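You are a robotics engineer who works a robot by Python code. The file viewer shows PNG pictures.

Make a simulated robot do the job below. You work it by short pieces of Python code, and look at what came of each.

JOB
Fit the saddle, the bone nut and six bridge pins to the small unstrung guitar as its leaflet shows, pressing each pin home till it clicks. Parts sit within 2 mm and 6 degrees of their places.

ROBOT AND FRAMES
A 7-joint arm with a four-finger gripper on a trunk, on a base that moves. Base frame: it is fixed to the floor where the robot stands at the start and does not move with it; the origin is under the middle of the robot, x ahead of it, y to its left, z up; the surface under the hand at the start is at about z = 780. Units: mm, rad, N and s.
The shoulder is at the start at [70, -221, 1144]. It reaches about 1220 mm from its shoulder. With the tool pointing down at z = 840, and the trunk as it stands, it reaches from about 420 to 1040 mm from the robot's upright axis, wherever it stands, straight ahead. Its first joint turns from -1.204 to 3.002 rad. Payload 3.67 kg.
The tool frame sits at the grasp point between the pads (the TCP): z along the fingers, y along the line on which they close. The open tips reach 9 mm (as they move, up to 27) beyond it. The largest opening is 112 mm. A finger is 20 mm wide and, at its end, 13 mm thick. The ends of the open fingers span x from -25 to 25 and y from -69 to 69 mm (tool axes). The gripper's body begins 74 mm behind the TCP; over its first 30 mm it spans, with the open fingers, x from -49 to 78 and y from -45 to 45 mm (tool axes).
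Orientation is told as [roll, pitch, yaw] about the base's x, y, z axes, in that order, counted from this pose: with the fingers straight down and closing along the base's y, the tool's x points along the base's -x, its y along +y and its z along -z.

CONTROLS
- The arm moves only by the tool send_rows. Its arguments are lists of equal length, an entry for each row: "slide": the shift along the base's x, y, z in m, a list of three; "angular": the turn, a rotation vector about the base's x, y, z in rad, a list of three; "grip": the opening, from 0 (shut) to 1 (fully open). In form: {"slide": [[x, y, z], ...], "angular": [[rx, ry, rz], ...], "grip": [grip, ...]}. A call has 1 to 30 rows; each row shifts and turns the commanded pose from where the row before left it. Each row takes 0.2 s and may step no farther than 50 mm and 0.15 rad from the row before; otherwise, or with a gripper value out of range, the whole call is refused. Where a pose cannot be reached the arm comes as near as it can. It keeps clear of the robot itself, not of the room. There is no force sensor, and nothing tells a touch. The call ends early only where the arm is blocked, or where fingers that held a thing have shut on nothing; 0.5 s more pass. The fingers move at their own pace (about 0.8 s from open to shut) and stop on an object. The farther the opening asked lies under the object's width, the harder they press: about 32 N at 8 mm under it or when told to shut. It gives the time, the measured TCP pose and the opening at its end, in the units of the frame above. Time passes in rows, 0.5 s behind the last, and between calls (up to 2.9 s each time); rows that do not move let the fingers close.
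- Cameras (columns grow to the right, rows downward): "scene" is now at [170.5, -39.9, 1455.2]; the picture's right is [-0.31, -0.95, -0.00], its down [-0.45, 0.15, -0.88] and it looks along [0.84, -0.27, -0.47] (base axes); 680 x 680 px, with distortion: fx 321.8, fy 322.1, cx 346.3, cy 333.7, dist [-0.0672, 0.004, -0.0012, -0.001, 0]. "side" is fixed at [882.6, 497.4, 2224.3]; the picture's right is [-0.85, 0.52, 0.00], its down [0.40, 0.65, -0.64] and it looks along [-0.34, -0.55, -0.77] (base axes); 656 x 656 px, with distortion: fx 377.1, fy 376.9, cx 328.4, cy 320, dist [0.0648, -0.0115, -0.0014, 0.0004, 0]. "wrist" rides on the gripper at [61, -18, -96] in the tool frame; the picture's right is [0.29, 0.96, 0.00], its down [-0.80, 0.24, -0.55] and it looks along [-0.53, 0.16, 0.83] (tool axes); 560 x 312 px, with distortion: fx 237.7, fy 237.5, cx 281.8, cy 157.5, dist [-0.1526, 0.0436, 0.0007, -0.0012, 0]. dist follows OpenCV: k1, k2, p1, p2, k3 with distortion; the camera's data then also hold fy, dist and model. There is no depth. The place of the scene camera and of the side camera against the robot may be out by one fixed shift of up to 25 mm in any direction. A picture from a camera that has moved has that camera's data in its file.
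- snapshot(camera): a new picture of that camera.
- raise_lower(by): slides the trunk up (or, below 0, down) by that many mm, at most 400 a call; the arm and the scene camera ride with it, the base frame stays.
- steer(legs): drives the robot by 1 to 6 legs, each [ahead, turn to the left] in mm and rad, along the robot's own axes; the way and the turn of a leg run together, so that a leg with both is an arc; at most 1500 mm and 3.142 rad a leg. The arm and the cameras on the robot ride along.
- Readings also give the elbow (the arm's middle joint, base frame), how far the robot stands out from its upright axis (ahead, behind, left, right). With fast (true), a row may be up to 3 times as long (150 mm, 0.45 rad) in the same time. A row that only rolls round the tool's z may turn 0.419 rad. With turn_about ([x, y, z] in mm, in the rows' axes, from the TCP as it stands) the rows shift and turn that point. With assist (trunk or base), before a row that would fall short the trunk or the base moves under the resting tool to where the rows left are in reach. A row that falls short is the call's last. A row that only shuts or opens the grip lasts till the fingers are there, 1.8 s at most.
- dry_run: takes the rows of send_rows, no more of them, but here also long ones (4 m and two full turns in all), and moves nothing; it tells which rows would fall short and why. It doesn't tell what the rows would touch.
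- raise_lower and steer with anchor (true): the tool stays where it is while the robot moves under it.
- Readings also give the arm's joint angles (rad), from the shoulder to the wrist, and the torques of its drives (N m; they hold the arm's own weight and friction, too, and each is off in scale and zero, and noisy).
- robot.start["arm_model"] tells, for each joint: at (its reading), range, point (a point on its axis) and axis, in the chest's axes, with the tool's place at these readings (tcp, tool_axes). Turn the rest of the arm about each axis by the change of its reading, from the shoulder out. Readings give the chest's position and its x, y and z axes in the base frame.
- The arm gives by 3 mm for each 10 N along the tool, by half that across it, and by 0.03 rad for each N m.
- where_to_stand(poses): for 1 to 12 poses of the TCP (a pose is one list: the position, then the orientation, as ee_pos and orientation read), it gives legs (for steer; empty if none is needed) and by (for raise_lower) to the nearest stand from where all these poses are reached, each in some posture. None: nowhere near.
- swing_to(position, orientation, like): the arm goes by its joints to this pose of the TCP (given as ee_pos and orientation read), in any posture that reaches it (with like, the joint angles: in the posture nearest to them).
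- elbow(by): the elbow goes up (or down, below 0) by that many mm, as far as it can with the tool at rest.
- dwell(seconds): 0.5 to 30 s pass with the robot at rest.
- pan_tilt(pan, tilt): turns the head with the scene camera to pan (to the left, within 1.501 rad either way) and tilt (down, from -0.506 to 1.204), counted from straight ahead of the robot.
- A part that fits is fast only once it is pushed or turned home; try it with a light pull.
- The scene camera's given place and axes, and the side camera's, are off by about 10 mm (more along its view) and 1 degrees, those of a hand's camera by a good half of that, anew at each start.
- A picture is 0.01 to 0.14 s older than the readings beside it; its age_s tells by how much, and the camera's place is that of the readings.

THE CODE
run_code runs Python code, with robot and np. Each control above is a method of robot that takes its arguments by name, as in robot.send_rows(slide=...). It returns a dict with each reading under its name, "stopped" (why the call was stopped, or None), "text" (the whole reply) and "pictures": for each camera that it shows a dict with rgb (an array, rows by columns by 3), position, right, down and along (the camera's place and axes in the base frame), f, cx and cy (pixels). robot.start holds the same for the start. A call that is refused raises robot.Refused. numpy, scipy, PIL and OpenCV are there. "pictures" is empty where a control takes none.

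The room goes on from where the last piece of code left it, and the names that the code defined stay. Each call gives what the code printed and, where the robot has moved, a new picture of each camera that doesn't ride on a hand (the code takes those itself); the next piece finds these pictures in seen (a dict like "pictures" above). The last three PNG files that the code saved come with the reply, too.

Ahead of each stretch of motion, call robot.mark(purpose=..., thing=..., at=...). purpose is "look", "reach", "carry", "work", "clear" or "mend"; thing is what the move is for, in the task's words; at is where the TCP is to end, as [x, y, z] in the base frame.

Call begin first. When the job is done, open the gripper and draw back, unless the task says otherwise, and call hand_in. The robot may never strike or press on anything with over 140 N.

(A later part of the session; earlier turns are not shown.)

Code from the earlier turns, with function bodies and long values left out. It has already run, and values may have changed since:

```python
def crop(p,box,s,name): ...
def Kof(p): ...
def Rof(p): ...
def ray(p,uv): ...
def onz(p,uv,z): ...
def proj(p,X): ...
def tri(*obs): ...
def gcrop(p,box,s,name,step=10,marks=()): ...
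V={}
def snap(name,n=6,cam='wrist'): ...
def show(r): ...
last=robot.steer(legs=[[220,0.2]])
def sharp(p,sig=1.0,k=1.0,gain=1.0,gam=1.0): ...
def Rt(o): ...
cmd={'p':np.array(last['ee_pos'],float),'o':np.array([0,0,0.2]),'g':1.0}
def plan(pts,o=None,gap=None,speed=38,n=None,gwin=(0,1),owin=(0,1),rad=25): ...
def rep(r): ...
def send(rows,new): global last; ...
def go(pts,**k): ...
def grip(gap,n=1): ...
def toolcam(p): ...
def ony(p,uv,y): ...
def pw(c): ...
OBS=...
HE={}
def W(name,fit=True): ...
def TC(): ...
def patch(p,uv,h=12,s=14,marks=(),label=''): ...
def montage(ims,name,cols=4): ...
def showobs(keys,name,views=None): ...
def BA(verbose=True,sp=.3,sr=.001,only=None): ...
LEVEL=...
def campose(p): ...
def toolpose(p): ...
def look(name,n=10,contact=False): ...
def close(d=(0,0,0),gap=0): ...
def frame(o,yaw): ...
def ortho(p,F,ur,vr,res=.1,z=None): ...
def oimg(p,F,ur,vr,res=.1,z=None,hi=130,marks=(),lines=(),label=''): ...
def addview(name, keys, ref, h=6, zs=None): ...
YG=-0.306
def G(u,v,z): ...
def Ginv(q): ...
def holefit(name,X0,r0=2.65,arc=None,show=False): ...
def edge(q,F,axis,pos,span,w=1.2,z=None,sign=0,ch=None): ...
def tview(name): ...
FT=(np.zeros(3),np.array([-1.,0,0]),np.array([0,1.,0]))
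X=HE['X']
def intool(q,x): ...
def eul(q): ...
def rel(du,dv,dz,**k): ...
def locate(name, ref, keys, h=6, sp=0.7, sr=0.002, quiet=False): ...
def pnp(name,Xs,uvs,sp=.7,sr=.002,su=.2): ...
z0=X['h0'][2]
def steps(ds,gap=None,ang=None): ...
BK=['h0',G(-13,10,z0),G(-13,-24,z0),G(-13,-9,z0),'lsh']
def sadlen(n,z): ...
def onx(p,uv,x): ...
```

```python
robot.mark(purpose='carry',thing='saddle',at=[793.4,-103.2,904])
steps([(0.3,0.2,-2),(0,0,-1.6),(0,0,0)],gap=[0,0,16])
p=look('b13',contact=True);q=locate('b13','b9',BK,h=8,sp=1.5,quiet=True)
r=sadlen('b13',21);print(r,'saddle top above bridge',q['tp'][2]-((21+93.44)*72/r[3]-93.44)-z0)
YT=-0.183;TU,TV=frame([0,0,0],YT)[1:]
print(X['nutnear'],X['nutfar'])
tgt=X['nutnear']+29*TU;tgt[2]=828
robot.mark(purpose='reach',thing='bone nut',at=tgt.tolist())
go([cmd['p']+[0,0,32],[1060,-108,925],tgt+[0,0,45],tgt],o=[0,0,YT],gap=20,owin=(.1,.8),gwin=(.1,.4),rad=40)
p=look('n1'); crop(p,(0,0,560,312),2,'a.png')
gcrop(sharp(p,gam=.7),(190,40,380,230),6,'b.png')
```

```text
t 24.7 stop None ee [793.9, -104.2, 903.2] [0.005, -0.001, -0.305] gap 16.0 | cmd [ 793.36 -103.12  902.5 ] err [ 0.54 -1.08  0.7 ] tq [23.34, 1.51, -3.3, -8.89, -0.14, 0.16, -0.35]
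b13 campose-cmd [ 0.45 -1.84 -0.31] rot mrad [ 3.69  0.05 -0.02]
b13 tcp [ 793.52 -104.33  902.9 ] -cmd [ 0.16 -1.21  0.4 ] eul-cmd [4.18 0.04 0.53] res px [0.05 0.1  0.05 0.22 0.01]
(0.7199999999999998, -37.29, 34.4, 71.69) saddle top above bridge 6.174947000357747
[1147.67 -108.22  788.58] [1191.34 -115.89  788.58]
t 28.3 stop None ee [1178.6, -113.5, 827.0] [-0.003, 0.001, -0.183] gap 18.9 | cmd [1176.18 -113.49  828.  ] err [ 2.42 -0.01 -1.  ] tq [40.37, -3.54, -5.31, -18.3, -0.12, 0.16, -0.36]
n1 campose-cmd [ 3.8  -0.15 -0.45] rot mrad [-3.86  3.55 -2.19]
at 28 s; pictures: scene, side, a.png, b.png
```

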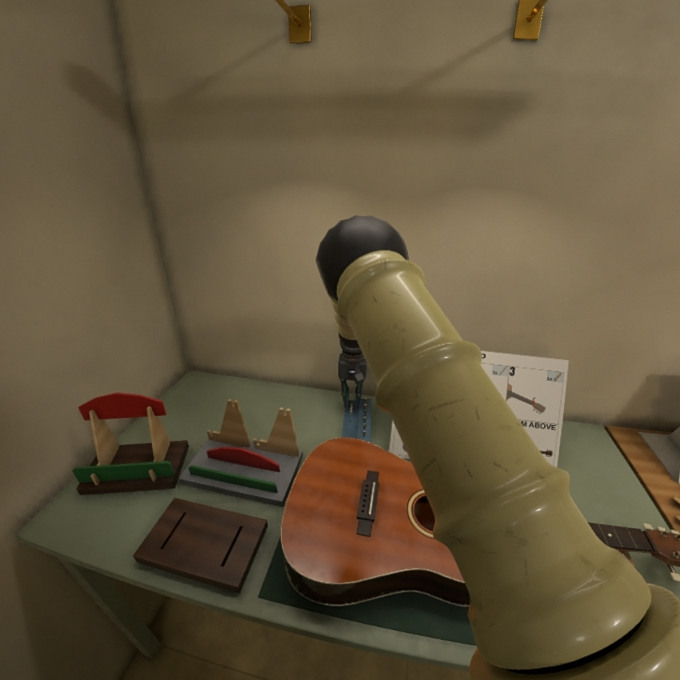

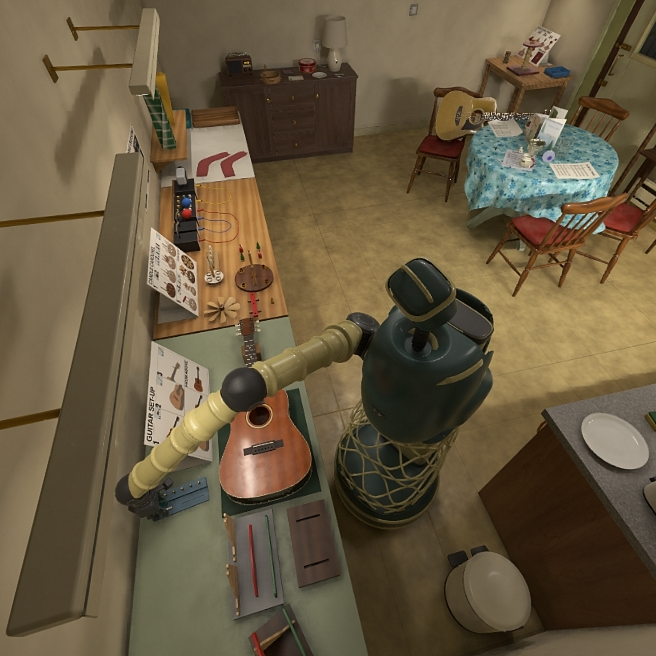

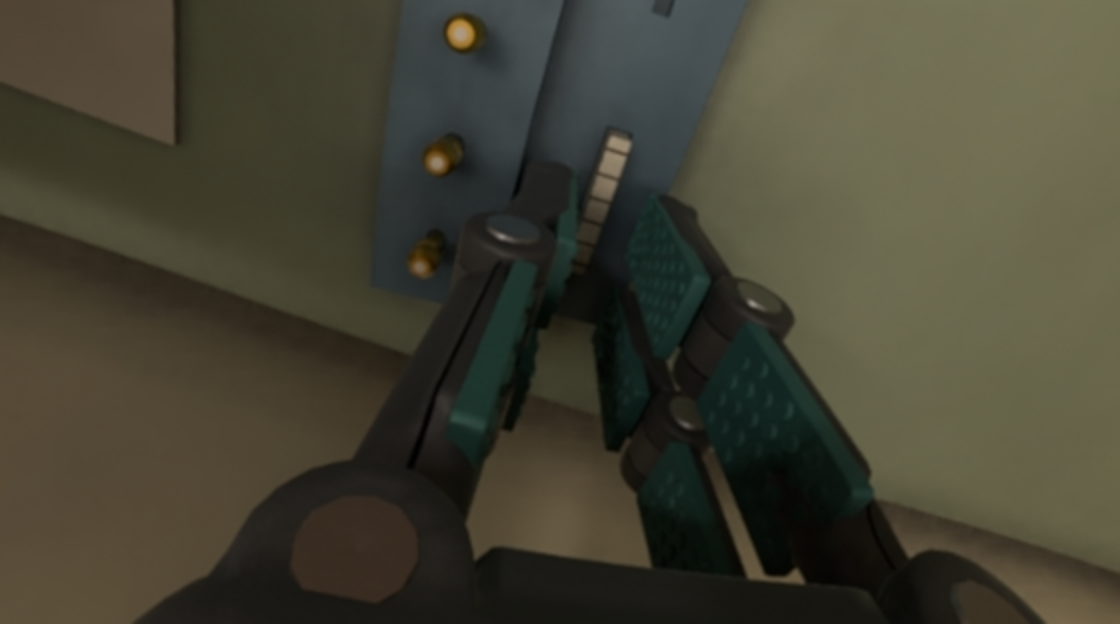

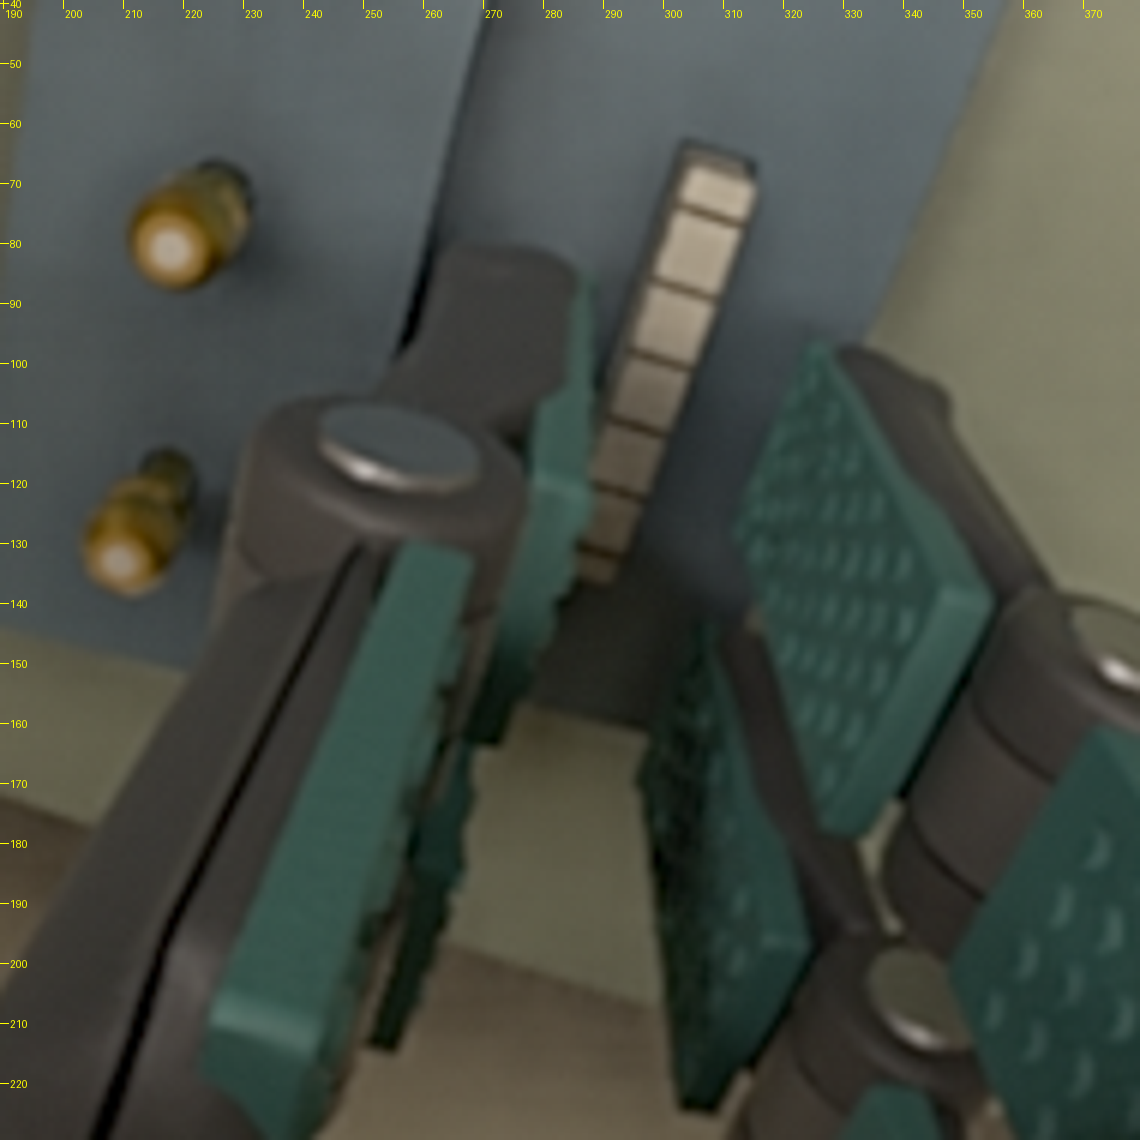

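```python
def dot(name,uv,r=5):
    b=V[name]['f32'][...,2];u,v=uv
    for _ in range(3):
        u0,v0=int(round(u)),int(round(v));w_=b[max(v0-r,0):v0+r+1,u0-r:u0+r+1];yy,xx=np.mgrid[max(v0-r,0):v0+r+1,u0-r:u0+r+1]
        wt=np.clip(w_-(.6*w_.max()+.4*w_.min()),0,None);u,v=(wt*xx).sum()/wt.sum(),(wt*yy).sum()/wt.sum()
    return (float(u),float(v))
V['n1']['contact']=True
OBS['p3']['n1']=(*dot('n1',(229.8,16.3)),.2);OBS['p4']={'n1':(*dot('n1',(217.7,81)),.2),'b1':dot('b1',(241,270),2)};OBS['p5']={'n1':(*dot('n1',(209,133)),.2)};LEVEL[2]+=['p4','p5']
for k in('p0','p1','p2','p3'):
    for v in OBS[k]:
        if v[0]=='t': OBS[k][v]=(*dot(v,OBS[k][v][:2],4),.2)
OBS['nutnear']['n1']=(309.9,67.7);OBS['nutfar']['n1']=(286.8,135.4,.6);OBS['leafc']['n1']=(86.7,72.3)
OBS['ng0']={'n1':(307.2,75.4),'t2':(263.0,197.6),'t3':(261.6,222.1)};OBS['ng4']={'n1':(291.6,121.0),'t2':(255.2,221.0),'t3':(253.4,245.1)};LEVEL[3]+=['ng0','ng4']
showobs(['nutnear','nutfar','leafc','p4'],'a.png',views=('n1','b1'));showobs(['ng0','ng4'],'b.png')
BA(False,sp=.5,sr=.0015,only=['nut','ng','p','tr','h0','step','sad'])
X=HE['X'];q=W('n1');print(q['tp'],q['tp']-cmd['p'],eul(q)*1e3);print(intool(q,X['nutnear']),intool(q,X['nutfar']))
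FN=frame(X['nutnear'],YT)
montage([oimg(q,FN,(-8,52),(-10,10),.06,hi=200)],'c.png',1)
print([(edge(q,FN,'v',3,(u,u+4),sign=-1),edge(q,FN,'v',-3,(u,u+4),sign=1)) for u in(5,12,19,26)])
```

```text
cost 38.4 C [ 57.31 -23.33 -93.46] [0.29 0.25 0.63] rot mrad [1.63 4.7  3.62] [1.78 1.65 1.11] a,b,d [24.86  5.17  0.52] ztip {112: 8.98, 44.3: 26.42, 26.4: 26.97}
h0 [769.72 -81.34 875.03] [0.46 0.39 1.21]
sadfar [1112.22 -101.76  793.43] [0.87 0.31 1.23]
sadnear [1041.2   -88.68  793.43] [0.42 0.33 1.23]
p0 [1040.01 -131.25  812.79] [0.35 0.26 0.82]
p1 [1067.76 -136.45  812.78] [0.38 0.27 0.82]
trNR [1015.1  -144.88  793.11] [0.45 0.47 1.55]
trNL [1029.77  -65.5   783.66] [0.4  0.49 1.37]
trFL [1212.66  -99.95  783.66] [1.68 0.36 1.37]
nutfar [1187.3  -115.74  791.33] [0.8  0.35 0.93]
nutnear [1144.91 -108.21  791.31] [0.59 0.3  0.93]
step [1021.55 -109.19  793.11] [0.38 0.27 1.56]
p2 [1095.41 -141.59  812.78] [0.46 0.29 0.83]
p3 [1123.   -146.93  812.77] [0.49 0.31 0.82]
p4 [1150.82 -152.11  812.79] [0.58 0.34 0.83]
p5 [1178.51 -157.42  812.79] [0.69 0.37 0.83]
ng0 [1149.21 -109.    791.31] [0.61 0.31 0.93]
ng4 [1177.18 -114.02  791.33] [0.73 0.32 0.93]
[1179.38 -113.57  827.24] [ 3.2  -0.08 -0.76] [  -2.86    1.87 -183.81]
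[34.81 -0.92 35.99] [-8.25 -0.58 35.9 ]
[(3.45, -2.72), (3.5, -2.68), (3.52, -2.51), (3.43, -2.42)]
at 28 s; pictures: a.png, b.png, c.png
```

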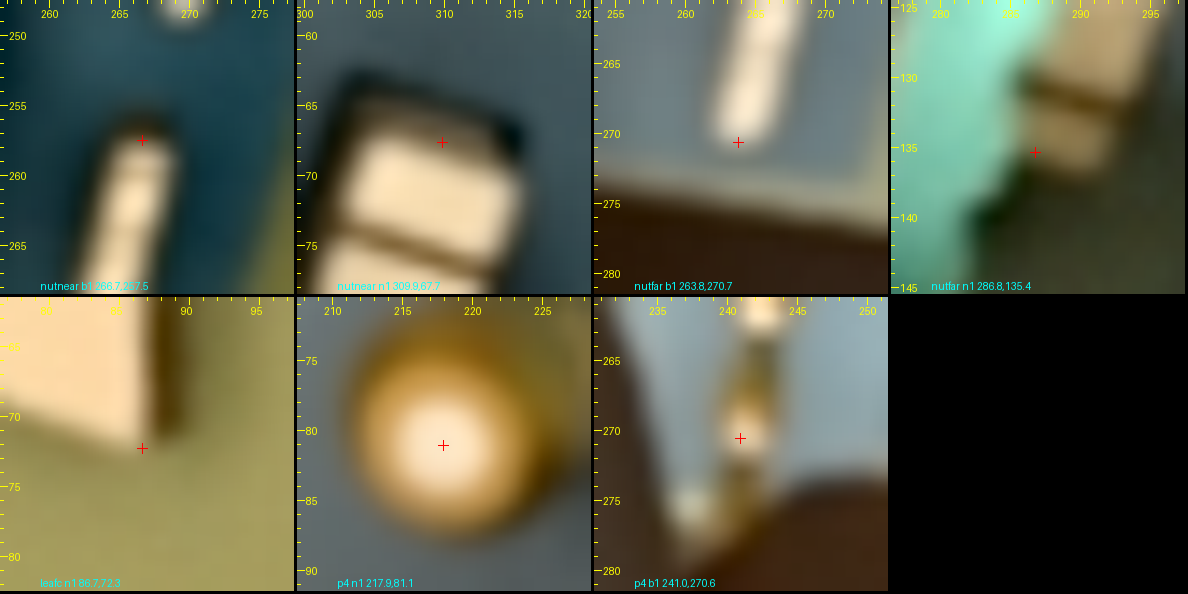

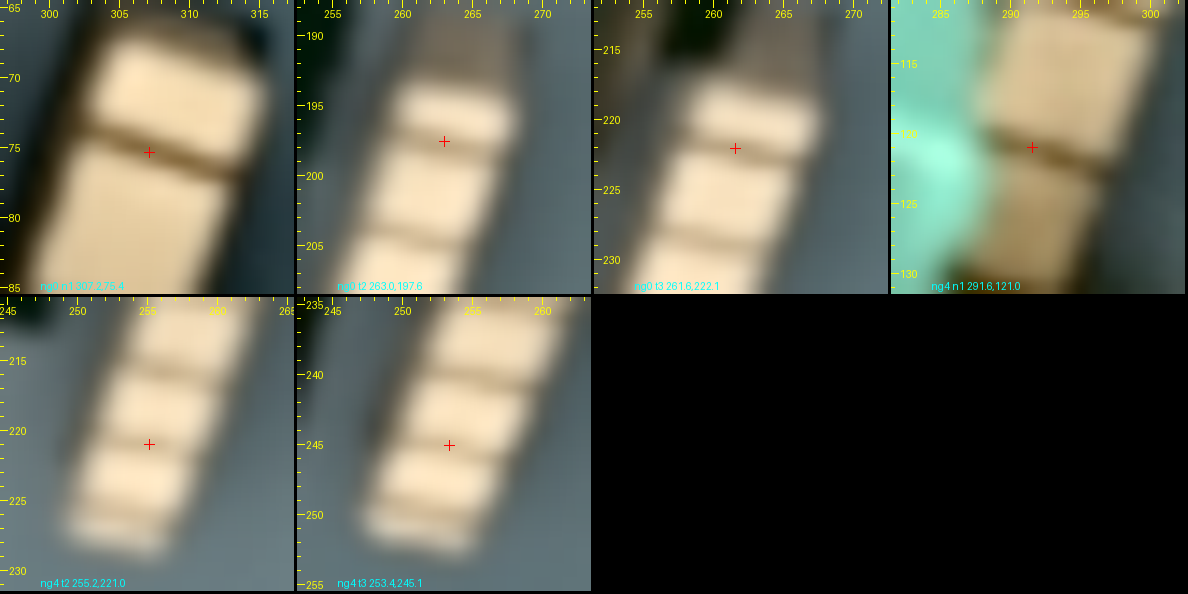

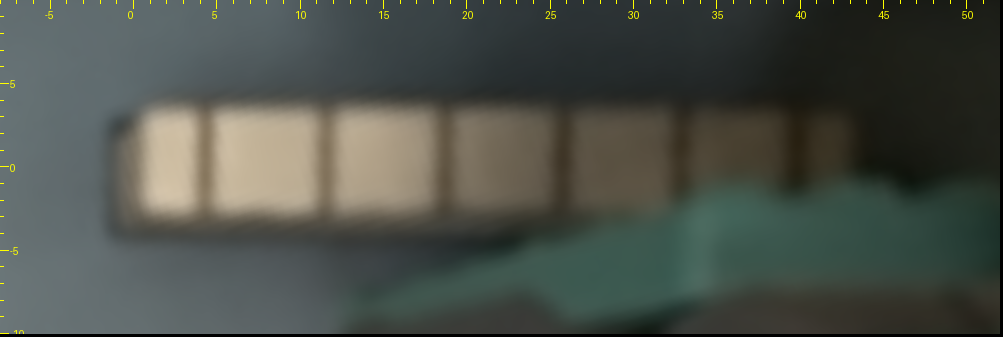

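```python
tgt=X['nutnear']+29.5*TU+.4*TV;tgt[2]=813.9
robot.mark(purpose='reach',thing='bone nut',at=tgt.tolist())
go([tgt-[1.0,-.4,.3]],o=[0,0,-0.181],n=4)
p=look('n2')
q=locate('n2','n1',['p3','p4','p5','nutnear','leafc','ng0'],h=7,sp=1)
print('off',q['tp']-tgt)
gcrop(sharp(p,gam=.7),(190,40,380,230),5,'b.png')
```

```text
t 29.4 stop None ee [1176.2, -112.5, 815.0] [-0.003, 0.001, -0.183] gap 18.9 | cmd [1172.99 -112.78  813.6 ] err [3.21 0.28 1.4 ] tq [38.62, -1.74, -4.99, -15.62, -0.2, -0.22, -0.42]
n2 campose-cmd [0.98 0.98 0.59] rot mrad [-2.84  1.46 -1.88]
   p3 0.98 [-1.36  0.18] [220.06  27.56] 
   p4 0.99 [-1.41  0.24] [208.66  97.62] 
   p5 0.99 [-1.43  0.28] [200.84 152.09] 
   nutnear 0.99 [-1.46  0.28] [309.71  80.23] 
   leafc 1.0 [-1.25  0.33] [71.97 83.71] 
   ng0 0.98 [-1.36  0.23] [306.63  88.66] 
n2 tcp [1175.79 -112.61  814.31] -cmd [2.8  0.17 0.71] eul-cmd [-2.49  0.67 -2.42] res px [0.07 0.07 0.07 0.14 0.07 0.11]
off [1.8  0.57 0.41]
at 29 s; pictures: scene, side, b.png
```

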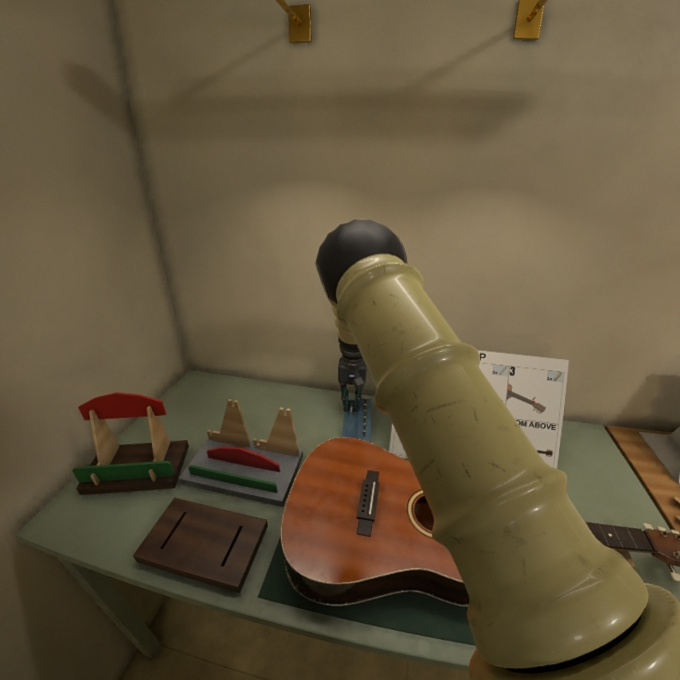

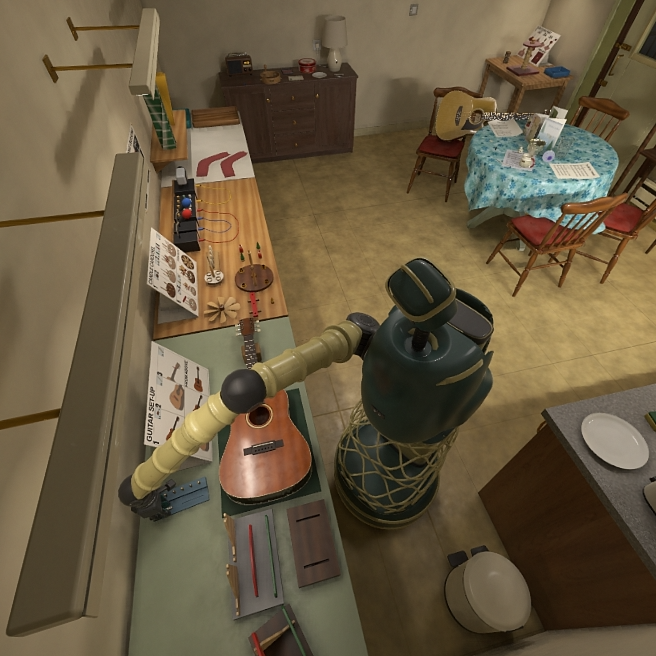

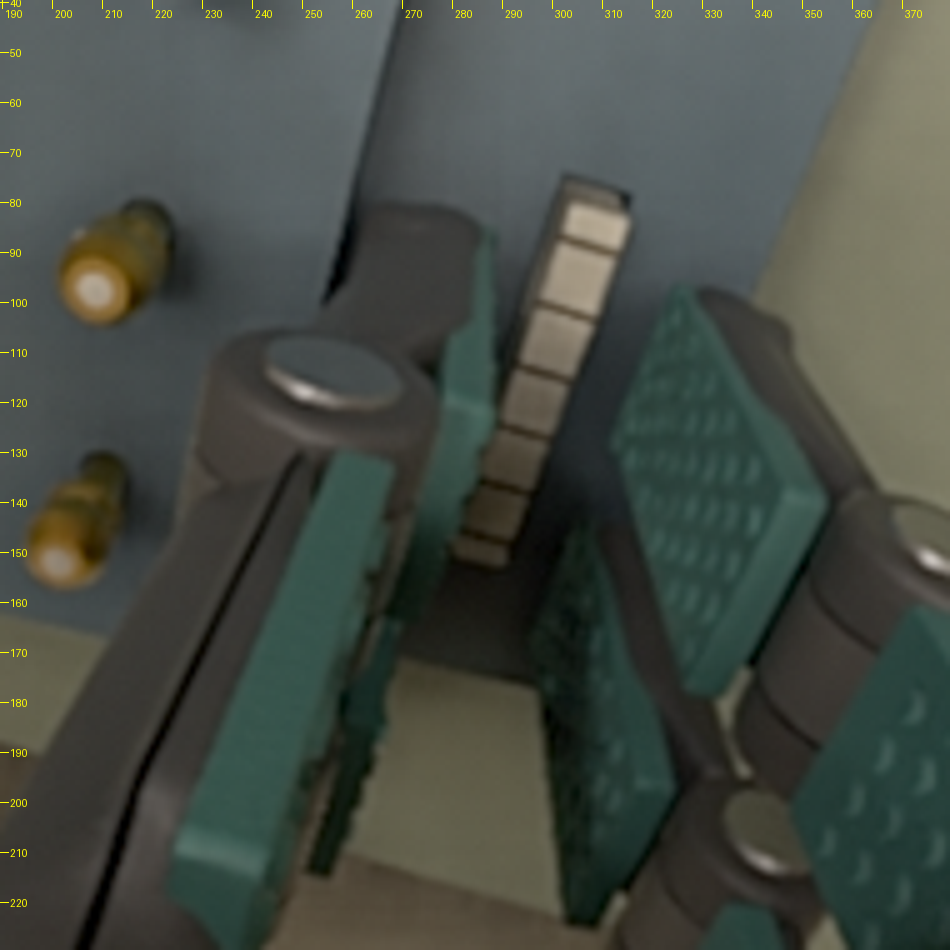

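```python
close((-1.2,-.65,-.3))
p=look('n3',contact=True)
q=locate('n3','n2',['p3','p4','p5','leafc'],h=7,sp=1,quiet=True)
gcrop(sharp(p,gam=.7),(250,50,370,170),7,'b.png')
FG=frame(X['h0'],YG);z0=X['h0'][2]
print([Ginv(X[k]) for k in('d3','d5','d7','d9','d15')])
montage([oimg(W('start'),FG,(-10,70),(-570,-490),.1,z=X['d3'][2],hi=170)],'c.png',1)
montage([oimg(tview(n),FT,(-36,-16),(-10,10),.05,z=22.7,hi=200,label=n) for n in('n2','n3')],'a.png')
```

```text
t 30.3 stop None ee [1172.2, -111.0, 812.9] [-0.001, 0.001, -0.185] gap 6.1 | cmd [1171.79 -113.43  813.3 ] err [ 0.41  2.43 -0.4 ] tq [38.63, -1.97, -5.33, -17.6, -0.29, 0.23, -0.35]
n3 campose-cmd [1.15 0.21 1.56] rot mrad [ 0.78  0.78 -2.83]
n3 tcp [1173.31 -112.69  813.42] -cmd [1.52 0.74 0.12] eul-cmd [ 0.58  0.97 -3.62] res px [0.02 0.01 0.06 0.04]
[array([  28.86, -464.47,   -1.83]), array([  28.98, -415.62,   -1.83]), array([  28.57, -371.49,   -1.83]), array([  28.7 , -332.66,   -1.83]), array([  28.64, -239.19,   -1.83])]
at 30 s; pictures: scene, side, b.png, c.png, a.png
```

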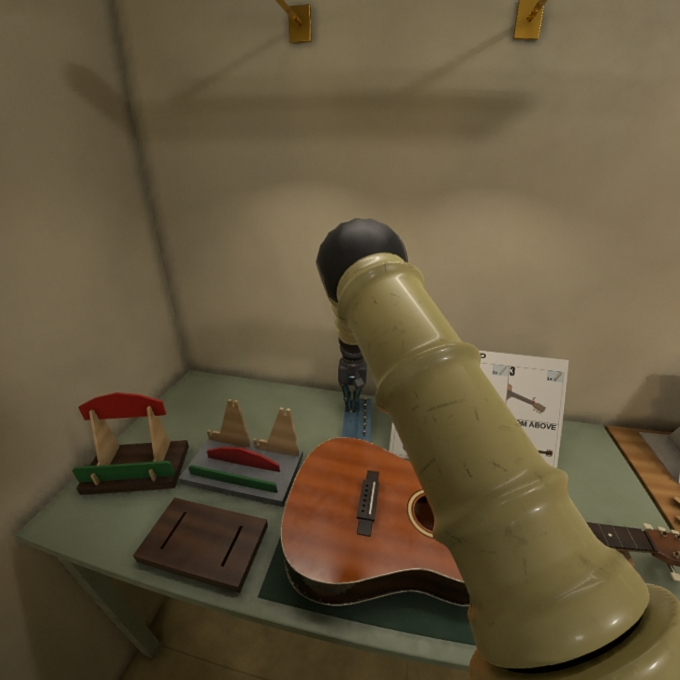

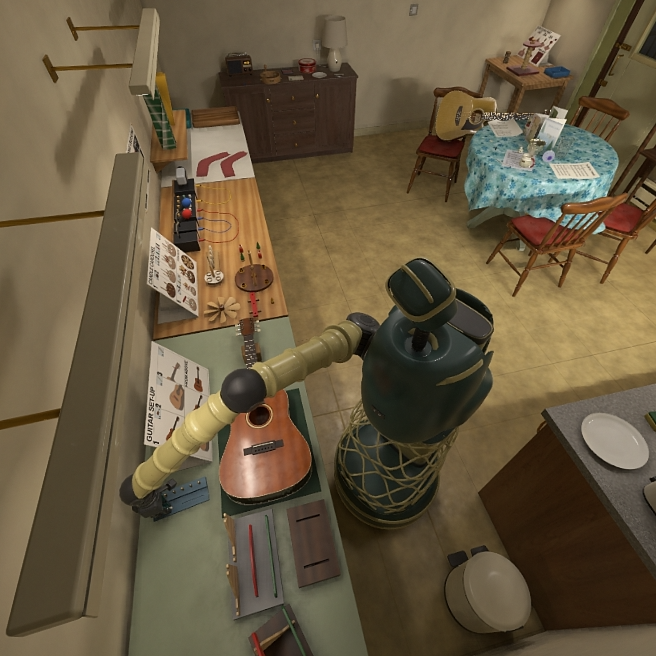

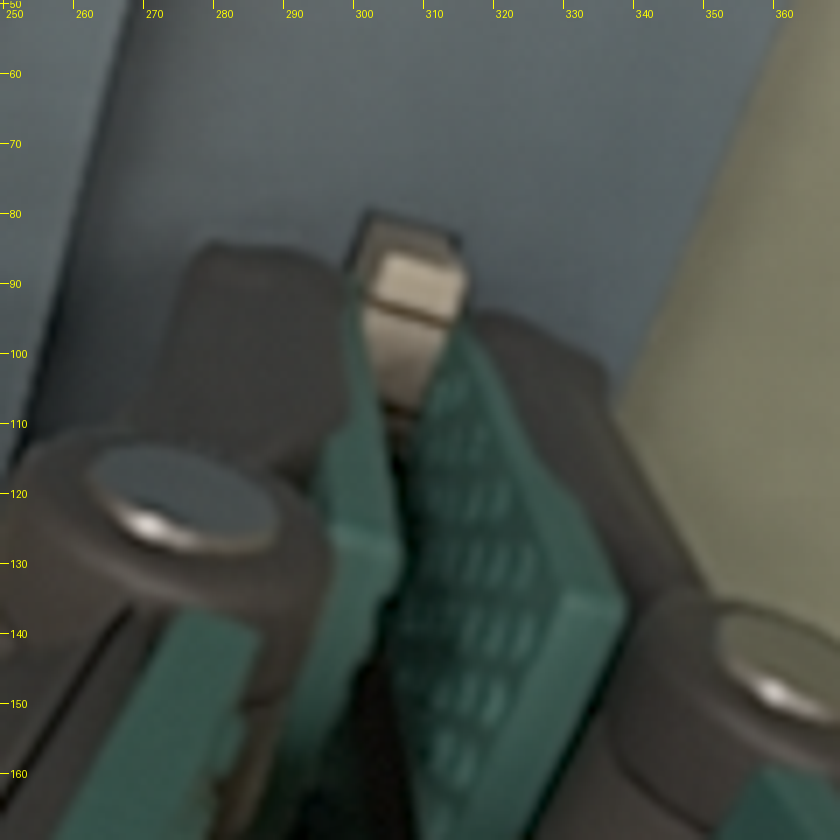

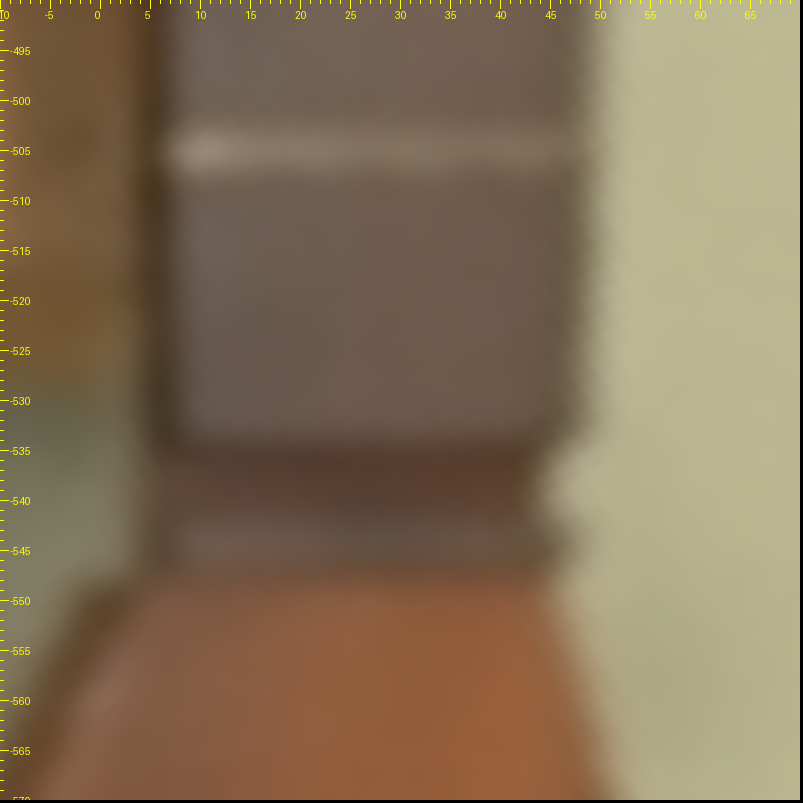

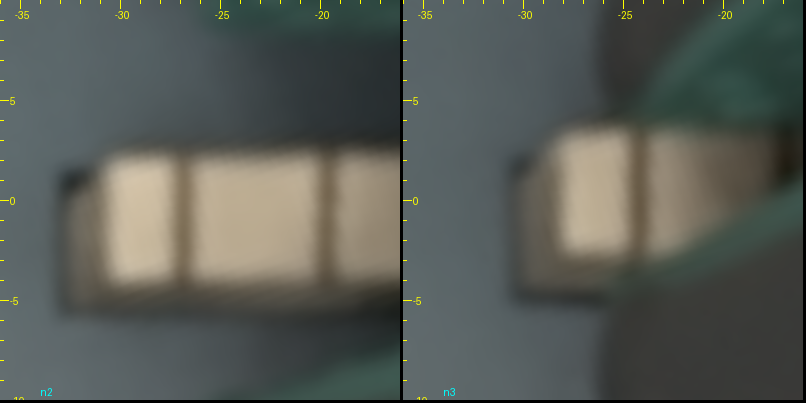

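```python
tgt=G(35.75,-537.6,914);print(tgt)
robot.mark(purpose='carry',thing='bone nut',at=G(35.75,-537.6,899).tolist())
c=cmd['p']
rows,new=plan([c+[0,0,55],[1020,-98,945],tgt+[18,24,28],tgt],o=[0,0,YG],owin=(.15,.8),speed=42,rad=60)
print(len(rows['grip']),np.linalg.norm(rows['slide'],axis=1).max());dr_=robot.dry_run(**rows)['text'];print(dr_)
if 'every row' in dr_:
    send(rows,new)
    p=look('s1'); crop(p,(0,0,560,312),2,'a.png')
    gcrop(sharp(p,gam=.6),(240,30,400,170),7,'c.png',step=5)
    montage([oimg(W('s1'),FG,(-10,70),(-570,-490),.1,z=X['d3'][2],hi=170)],'b.png',1)
    print(last['joint angles'])
```

```text
[ 641.86 -604.74  914.  ]
27 0.04075527264239442
every row is in reach
t 36.2 stop None ee [642.7, -606.5, 913.1] [-0.004, 0.002, -0.303] gap 6.1 | cmd [ 641.86 -604.74  914.  ] err [ 0.84 -1.76 -0.9 ] tq [11.03, -45.11, -1.68, -10.81, -0.19, 0.17, -0.33]
s1 campose-cmd [ 1.59 -1.29 -0.11] rot mrad [-3.77  4.95  5.42]
[2.866, 0.496, -1.08, 2.189, 0.052, -0.391, -0.688]
at 36 s; pictures: scene, side, a.png, c.png, b.png
```

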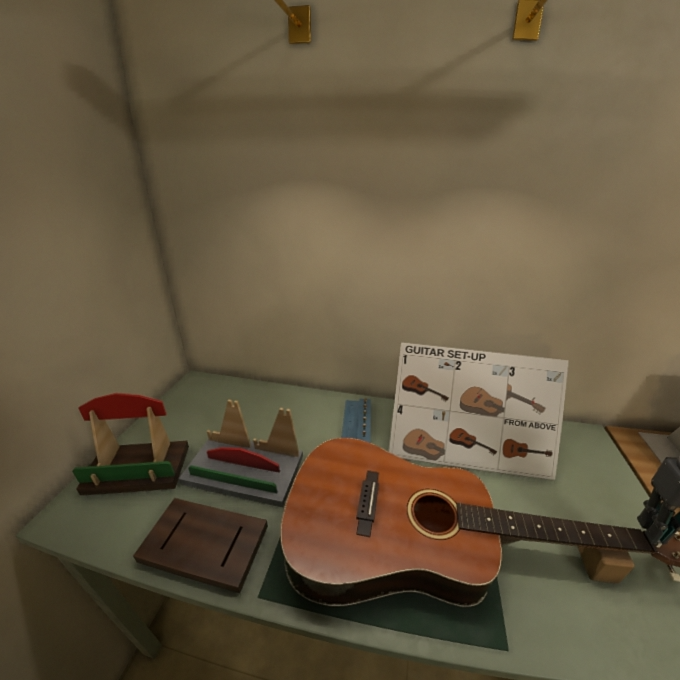

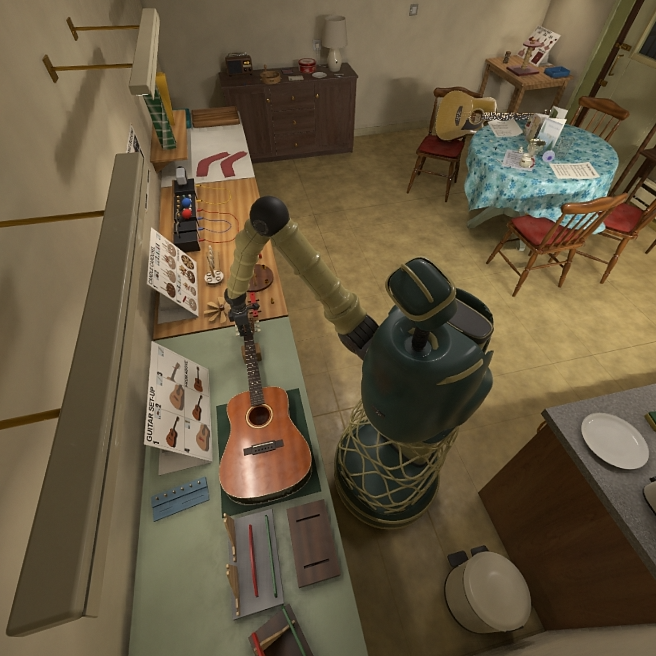

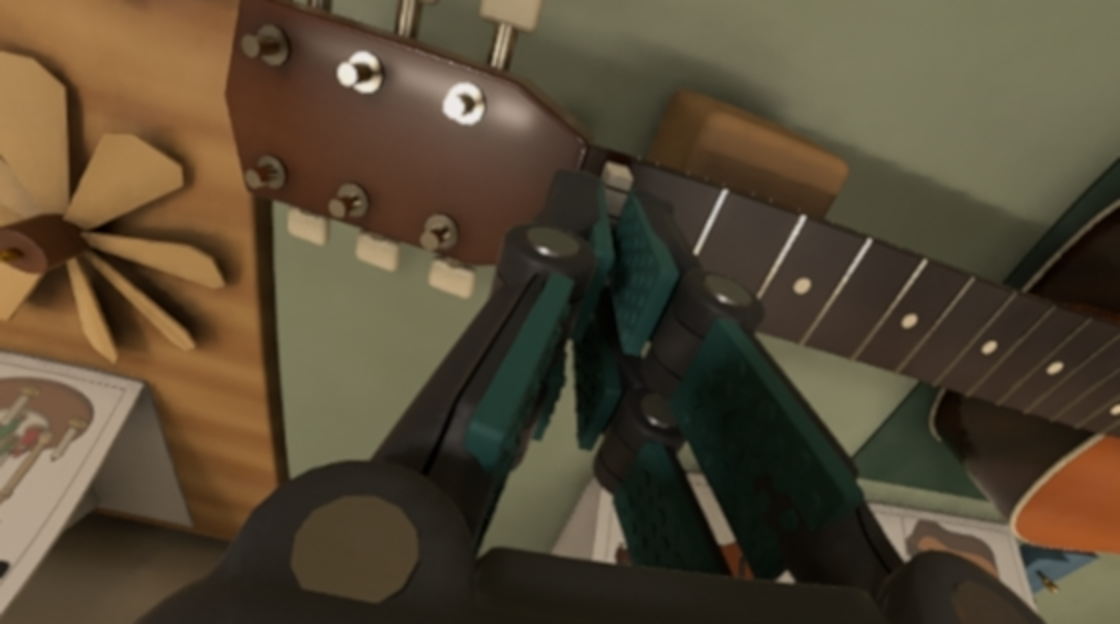

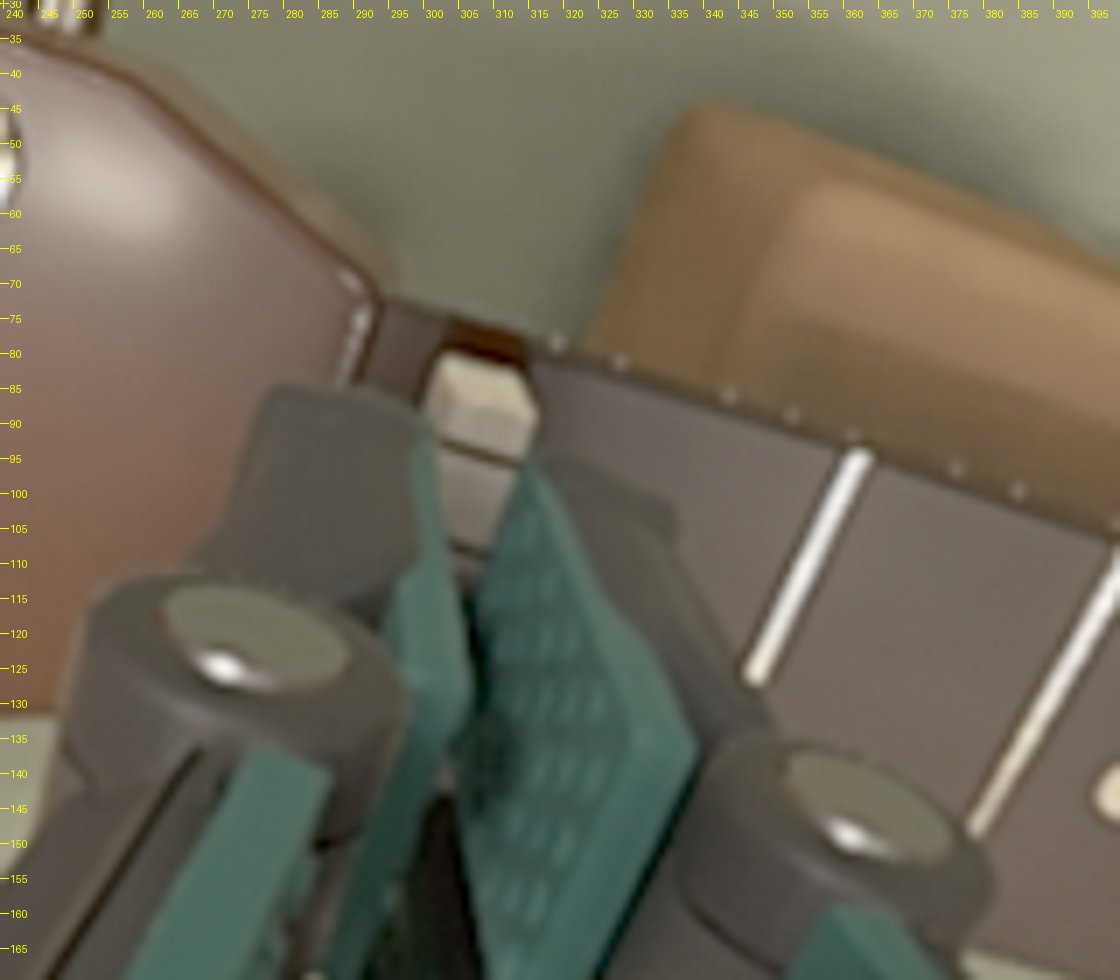

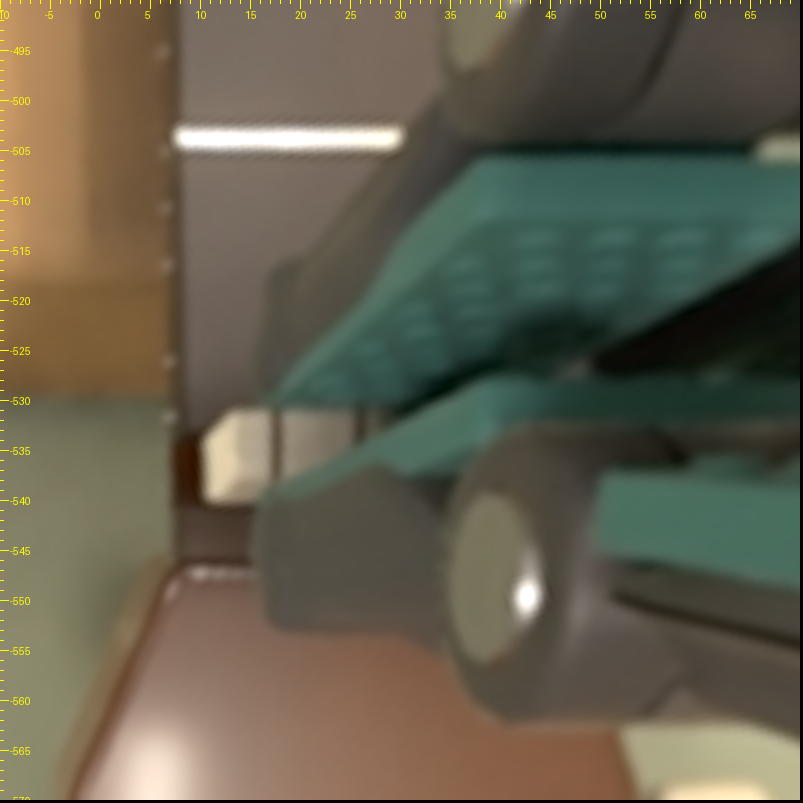

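```python
V['s1']['contact']=True
for k,uv in dict(d3=(400.7,142.5),d5=(454.3,160),d7=(494.3,173.5),d9=(527.2,183.7)).items(): OBS[k]['s1']=(*dot('s1',uv,6),.2)
BA(False,sp=.5,sr=.0015,only=['d','h0','p5','p0'])
X=HE['X'];FG=frame(X['h0'],YG);z0=X['h0'][2];zf=X['d3'][2]
q=W('s1');print(q['tp'],q['tp']-cmd['p'],eul(q)*1e3,'G',Ginv(q['tp']))
print([Ginv(X[k]) for k in('d3','d5','d7','d9','d15')])
montage([oimg(q,FG,(0,25),(-552,-522),.04,z=zf,hi=110),oimg(tview('s1'),FT,(-40,-15),(-15,15),.04,z=21,hi=200)],'b.png',2)
montage([oimg(q,FG,(-5,65),(-550,-400),.14,z=zf,hi=170)],'a.png',1)
f,us,vs=ortho(q,FG,(8.2,9.4),(-548,-529),.4,z=zf)
for v,c in zip(vs,f.mean(1)):print(round(v,1),np.round(c),end='; ')
print();print([(edge(q,FG,'u',7,(v,v+6),z=zf,sign=-1,w=2,ch=1),edge(q,FG,'u',51,(v,v+6),z=zf,sign=1,w=3,ch=1)) for v in(-545,-470,-445,-420,-395)])
```

```text
cost 38.7 C [ 57.34 -23.3  -93.46] [0.29 0.24 0.63] rot mrad [1.97 4.47 3.43] [1.66 1.58 1.  ] a,b,d [24.86  5.17  0.52] ztip {112: 8.98, 44.3: 26.44, 26.4: 26.98}
h0 [769.74 -81.37 874.96] [0.46 0.38 1.17]
p0 [1040.02 -131.25  812.87] [0.35 0.26 0.81]
d9 [ 697.03 -407.34  873.63] [0.55 0.64 0.99]
d12a [ 702.78 -355.8   873.63] [0.62 0.73 0.99]
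d12b [ 721.77 -361.97  873.63] [0.64 0.72 0.99]
d15 [ 725.06 -318.31  873.63] [0.64 0.79 0.99]
d3 [ 657.75 -533.    873.63] [0.55 0.44 0.99]
d5 [ 672.4  -486.25  873.63] [0.56 0.51 0.99]
d7 [ 685.43 -444.5   873.63] [0.58 0.6  0.99]
p5 [1178.49 -157.39  812.87] [0.69 0.36 0.82]
[ 642.94 -606.27  913.41] [ 1.08 -1.52 -0.59] [  -4.64    2.84 -301.64] G [  37.22 -538.71   38.45]
[array([  29.26, -464.38,   -1.33]), array([  29.15, -415.39,   -1.33]), array([  29.  , -371.65,   -1.33]), array([  28.87, -332.73,   -1.33]), array([  28.78, -239.39,   -1.33])]
-529.0 [45. 37. 30.]; -529.4 [43. 36. 29.]; -529.8 [42. 35. 28.]; -530.2 [41. 34. 27.]; -530.6 [40. 34. 27.]; -531.0 [39. 32. 26.]; -531.4 [38. 31. 25.]; -531.8 [37. 31. 24.]; -532.2 [37. 31. 25.]; -532.6 [37. 31. 24.]; -533.0 [35. 29. 22.]; -533.4 [32. 26. 19.]; -533.8 [29. 22. 15.]; -534.2 [25. 17. 10.]; -534.6 [24. 14.  6.]; -535.0 [24. 12.  4.]; -535.4 [24. 11.  2.]; -535.8 [24.  9.  1.]; -536.2 [25.  9.  1.]; -536.6 [25.  9.  1.]; -537.0 [24.  9.  1.]; -537.4 [24.  9.  1.]; -537.8 [23.  9.  1.]; -538.2 [24. 10.  2.]; -538.6 [24. 10.  2.]; -539.0 [23. 10.  2.]; -539.4 [23. 11.  3.]; -539.8 [24. 12.  5.]; -540.2 [25. 13.  6.]; -540.6 [26. 15.  8.]; -541.0 [29. 19. 11.]; -541.4 [33. 23. 16.]; -541.8 [36. 27. 19.]; -542.2 [37. 29. 21.]; -542.6 [37. 29. 22.]; -543.0 [38. 29. 22.]; -543.4 [38. 30. 22.]; -543.8 [39. 31. 23.]; -544.2 [40. 32. 24.]; -544.6 [41. 32. 24.]; -545.0 [42. 34. 25.]; -545.4 [44. 35. 26.]; -545.8 [44. 34. 26.]; -546.2 [40. 30. 21.]; -546.6 [37. 26. 17.]; -547.0 [41. 29. 21.]; -547.4 [52. 39. 31.]; -547.8 [62. 47. 39.]; 
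[(7.35, 49.6), (6.17, 50.73), (5.86, 51.01), (5.49, 51.35), (5.46, 51.94)]
at 36 s; pictures: b.png, a.png
```

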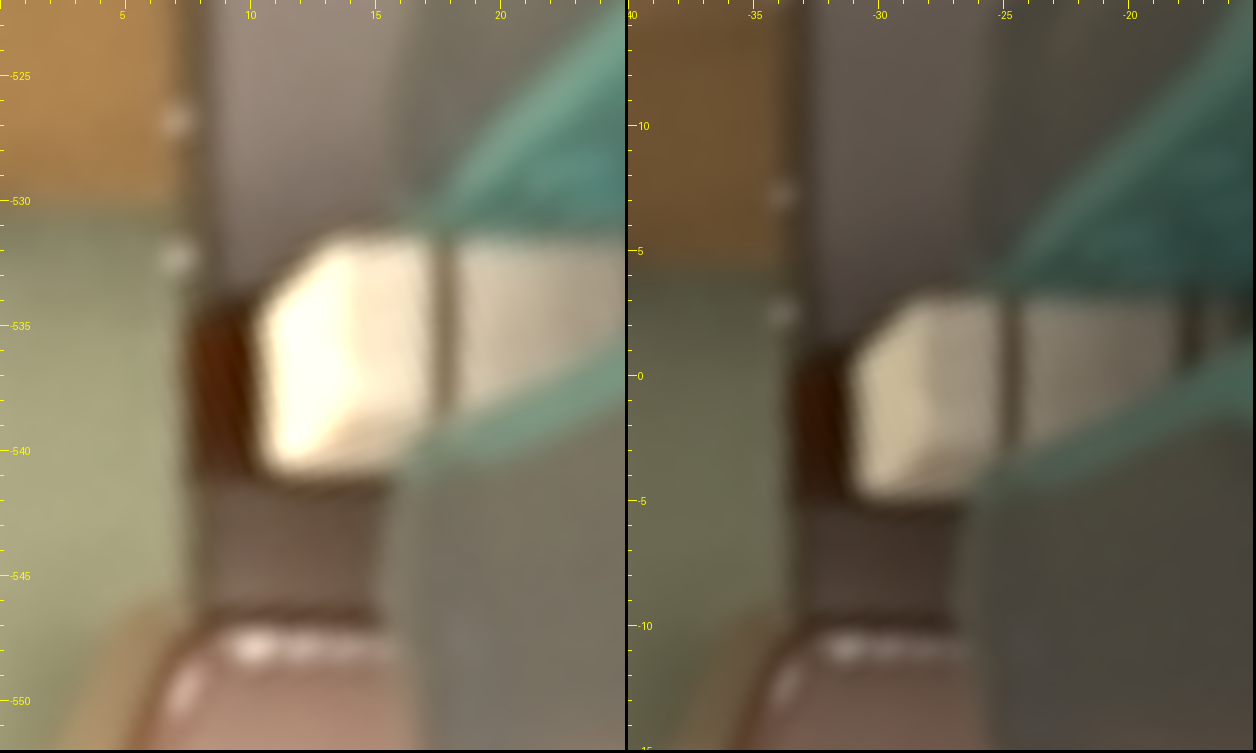

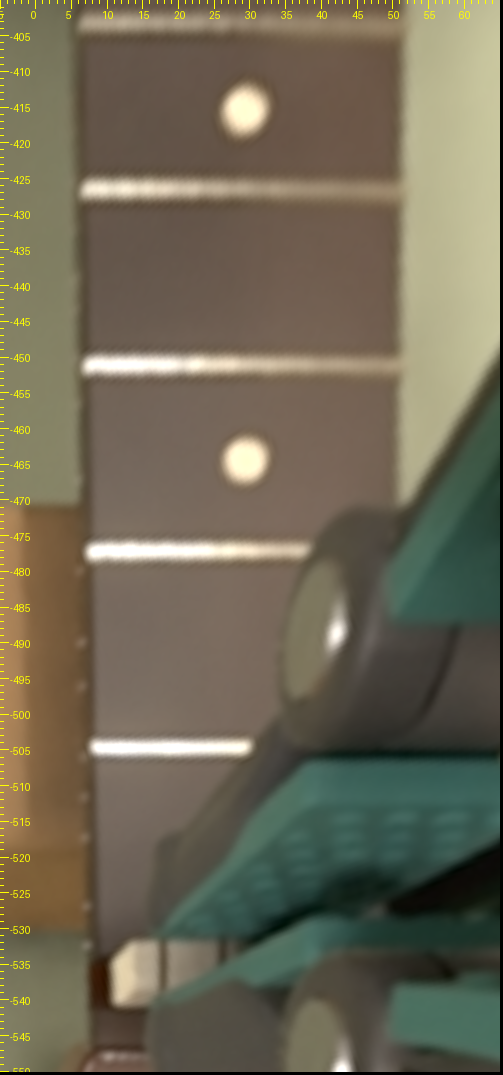

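```python
NB=np.array([6.95,-.1,31.5])
def world(q,t): return q['tp']+q['tR']@t
g=Ginv(world(q,NB));print('nut bottom',g,'above board',g[2]+z0-zf)
rel(29.4-g[0],-537.5-g[1],-6.0,n=3)
p=look('s2',contact=True)
SK=['d3','d5','d7','d9',G(8.4,-504.7,zf),G(8,-477.2,zf),G(7.5,-451,zf)]
q=locate('s2','s1',SK,h=9,sp=1)
g=Ginv(world(q,NB));print('nut bottom',g,'above board',g[2]+z0-zf)
montage([oimg(q,FG,(0,25),(-552,-522),.04,z=zf,hi=150)],'b.png',2)
```

```text
nut bottom [  30.18 -538.98    6.97] above board 8.303725366201206
t 37.2 stop None ee [642.7, -603.4, 908.8] [-0.004, 0.002, -0.303] gap 6.1 | cmd [ 641.56 -603.09  908.  ] err [ 1.14 -0.31  0.8 ] tq [11.67, -44.83, -1.6, -11.03, -0.22, 0.06, -0.32]
s2 campose-cmd [0.05 0.14 0.11] rot mrad [-2.6   6.29  3.27]
   d3 1.0 [0.31 1.16] [400.62 147.55] 
   d5 1.0 [0.74 1.84] [456.02 165.39] 
   d7 1.0 [0.97 2.36] [497.11 178.54] 
   d9 1.0 [1.35 2.81] [530.73 189.12] 
   [ 625.71 -565.16  873.63] 0.99 [-0.07  0.92] [360.4   99.05] 
   [ 633.61 -538.81  873.63] 1.0 [0.07 1.29] [401.35 112.69] 
   [ 641.03 -513.68  873.63] 0.99 [0.39 1.49] [435.54 124.84] 
s2 tcp [ 642.75 -603.58  907.17] -cmd [ 1.19 -0.48 -0.83] eul-cmd [-5.56  3.35  5.25] res px [0.11 0.06 0.08 0.08 0.04 0.13 0.18]
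nut bottom [  29.17 -536.51    0.73] above board 2.061411088931891
at 37 s; pictures: scene, side, b.png
```

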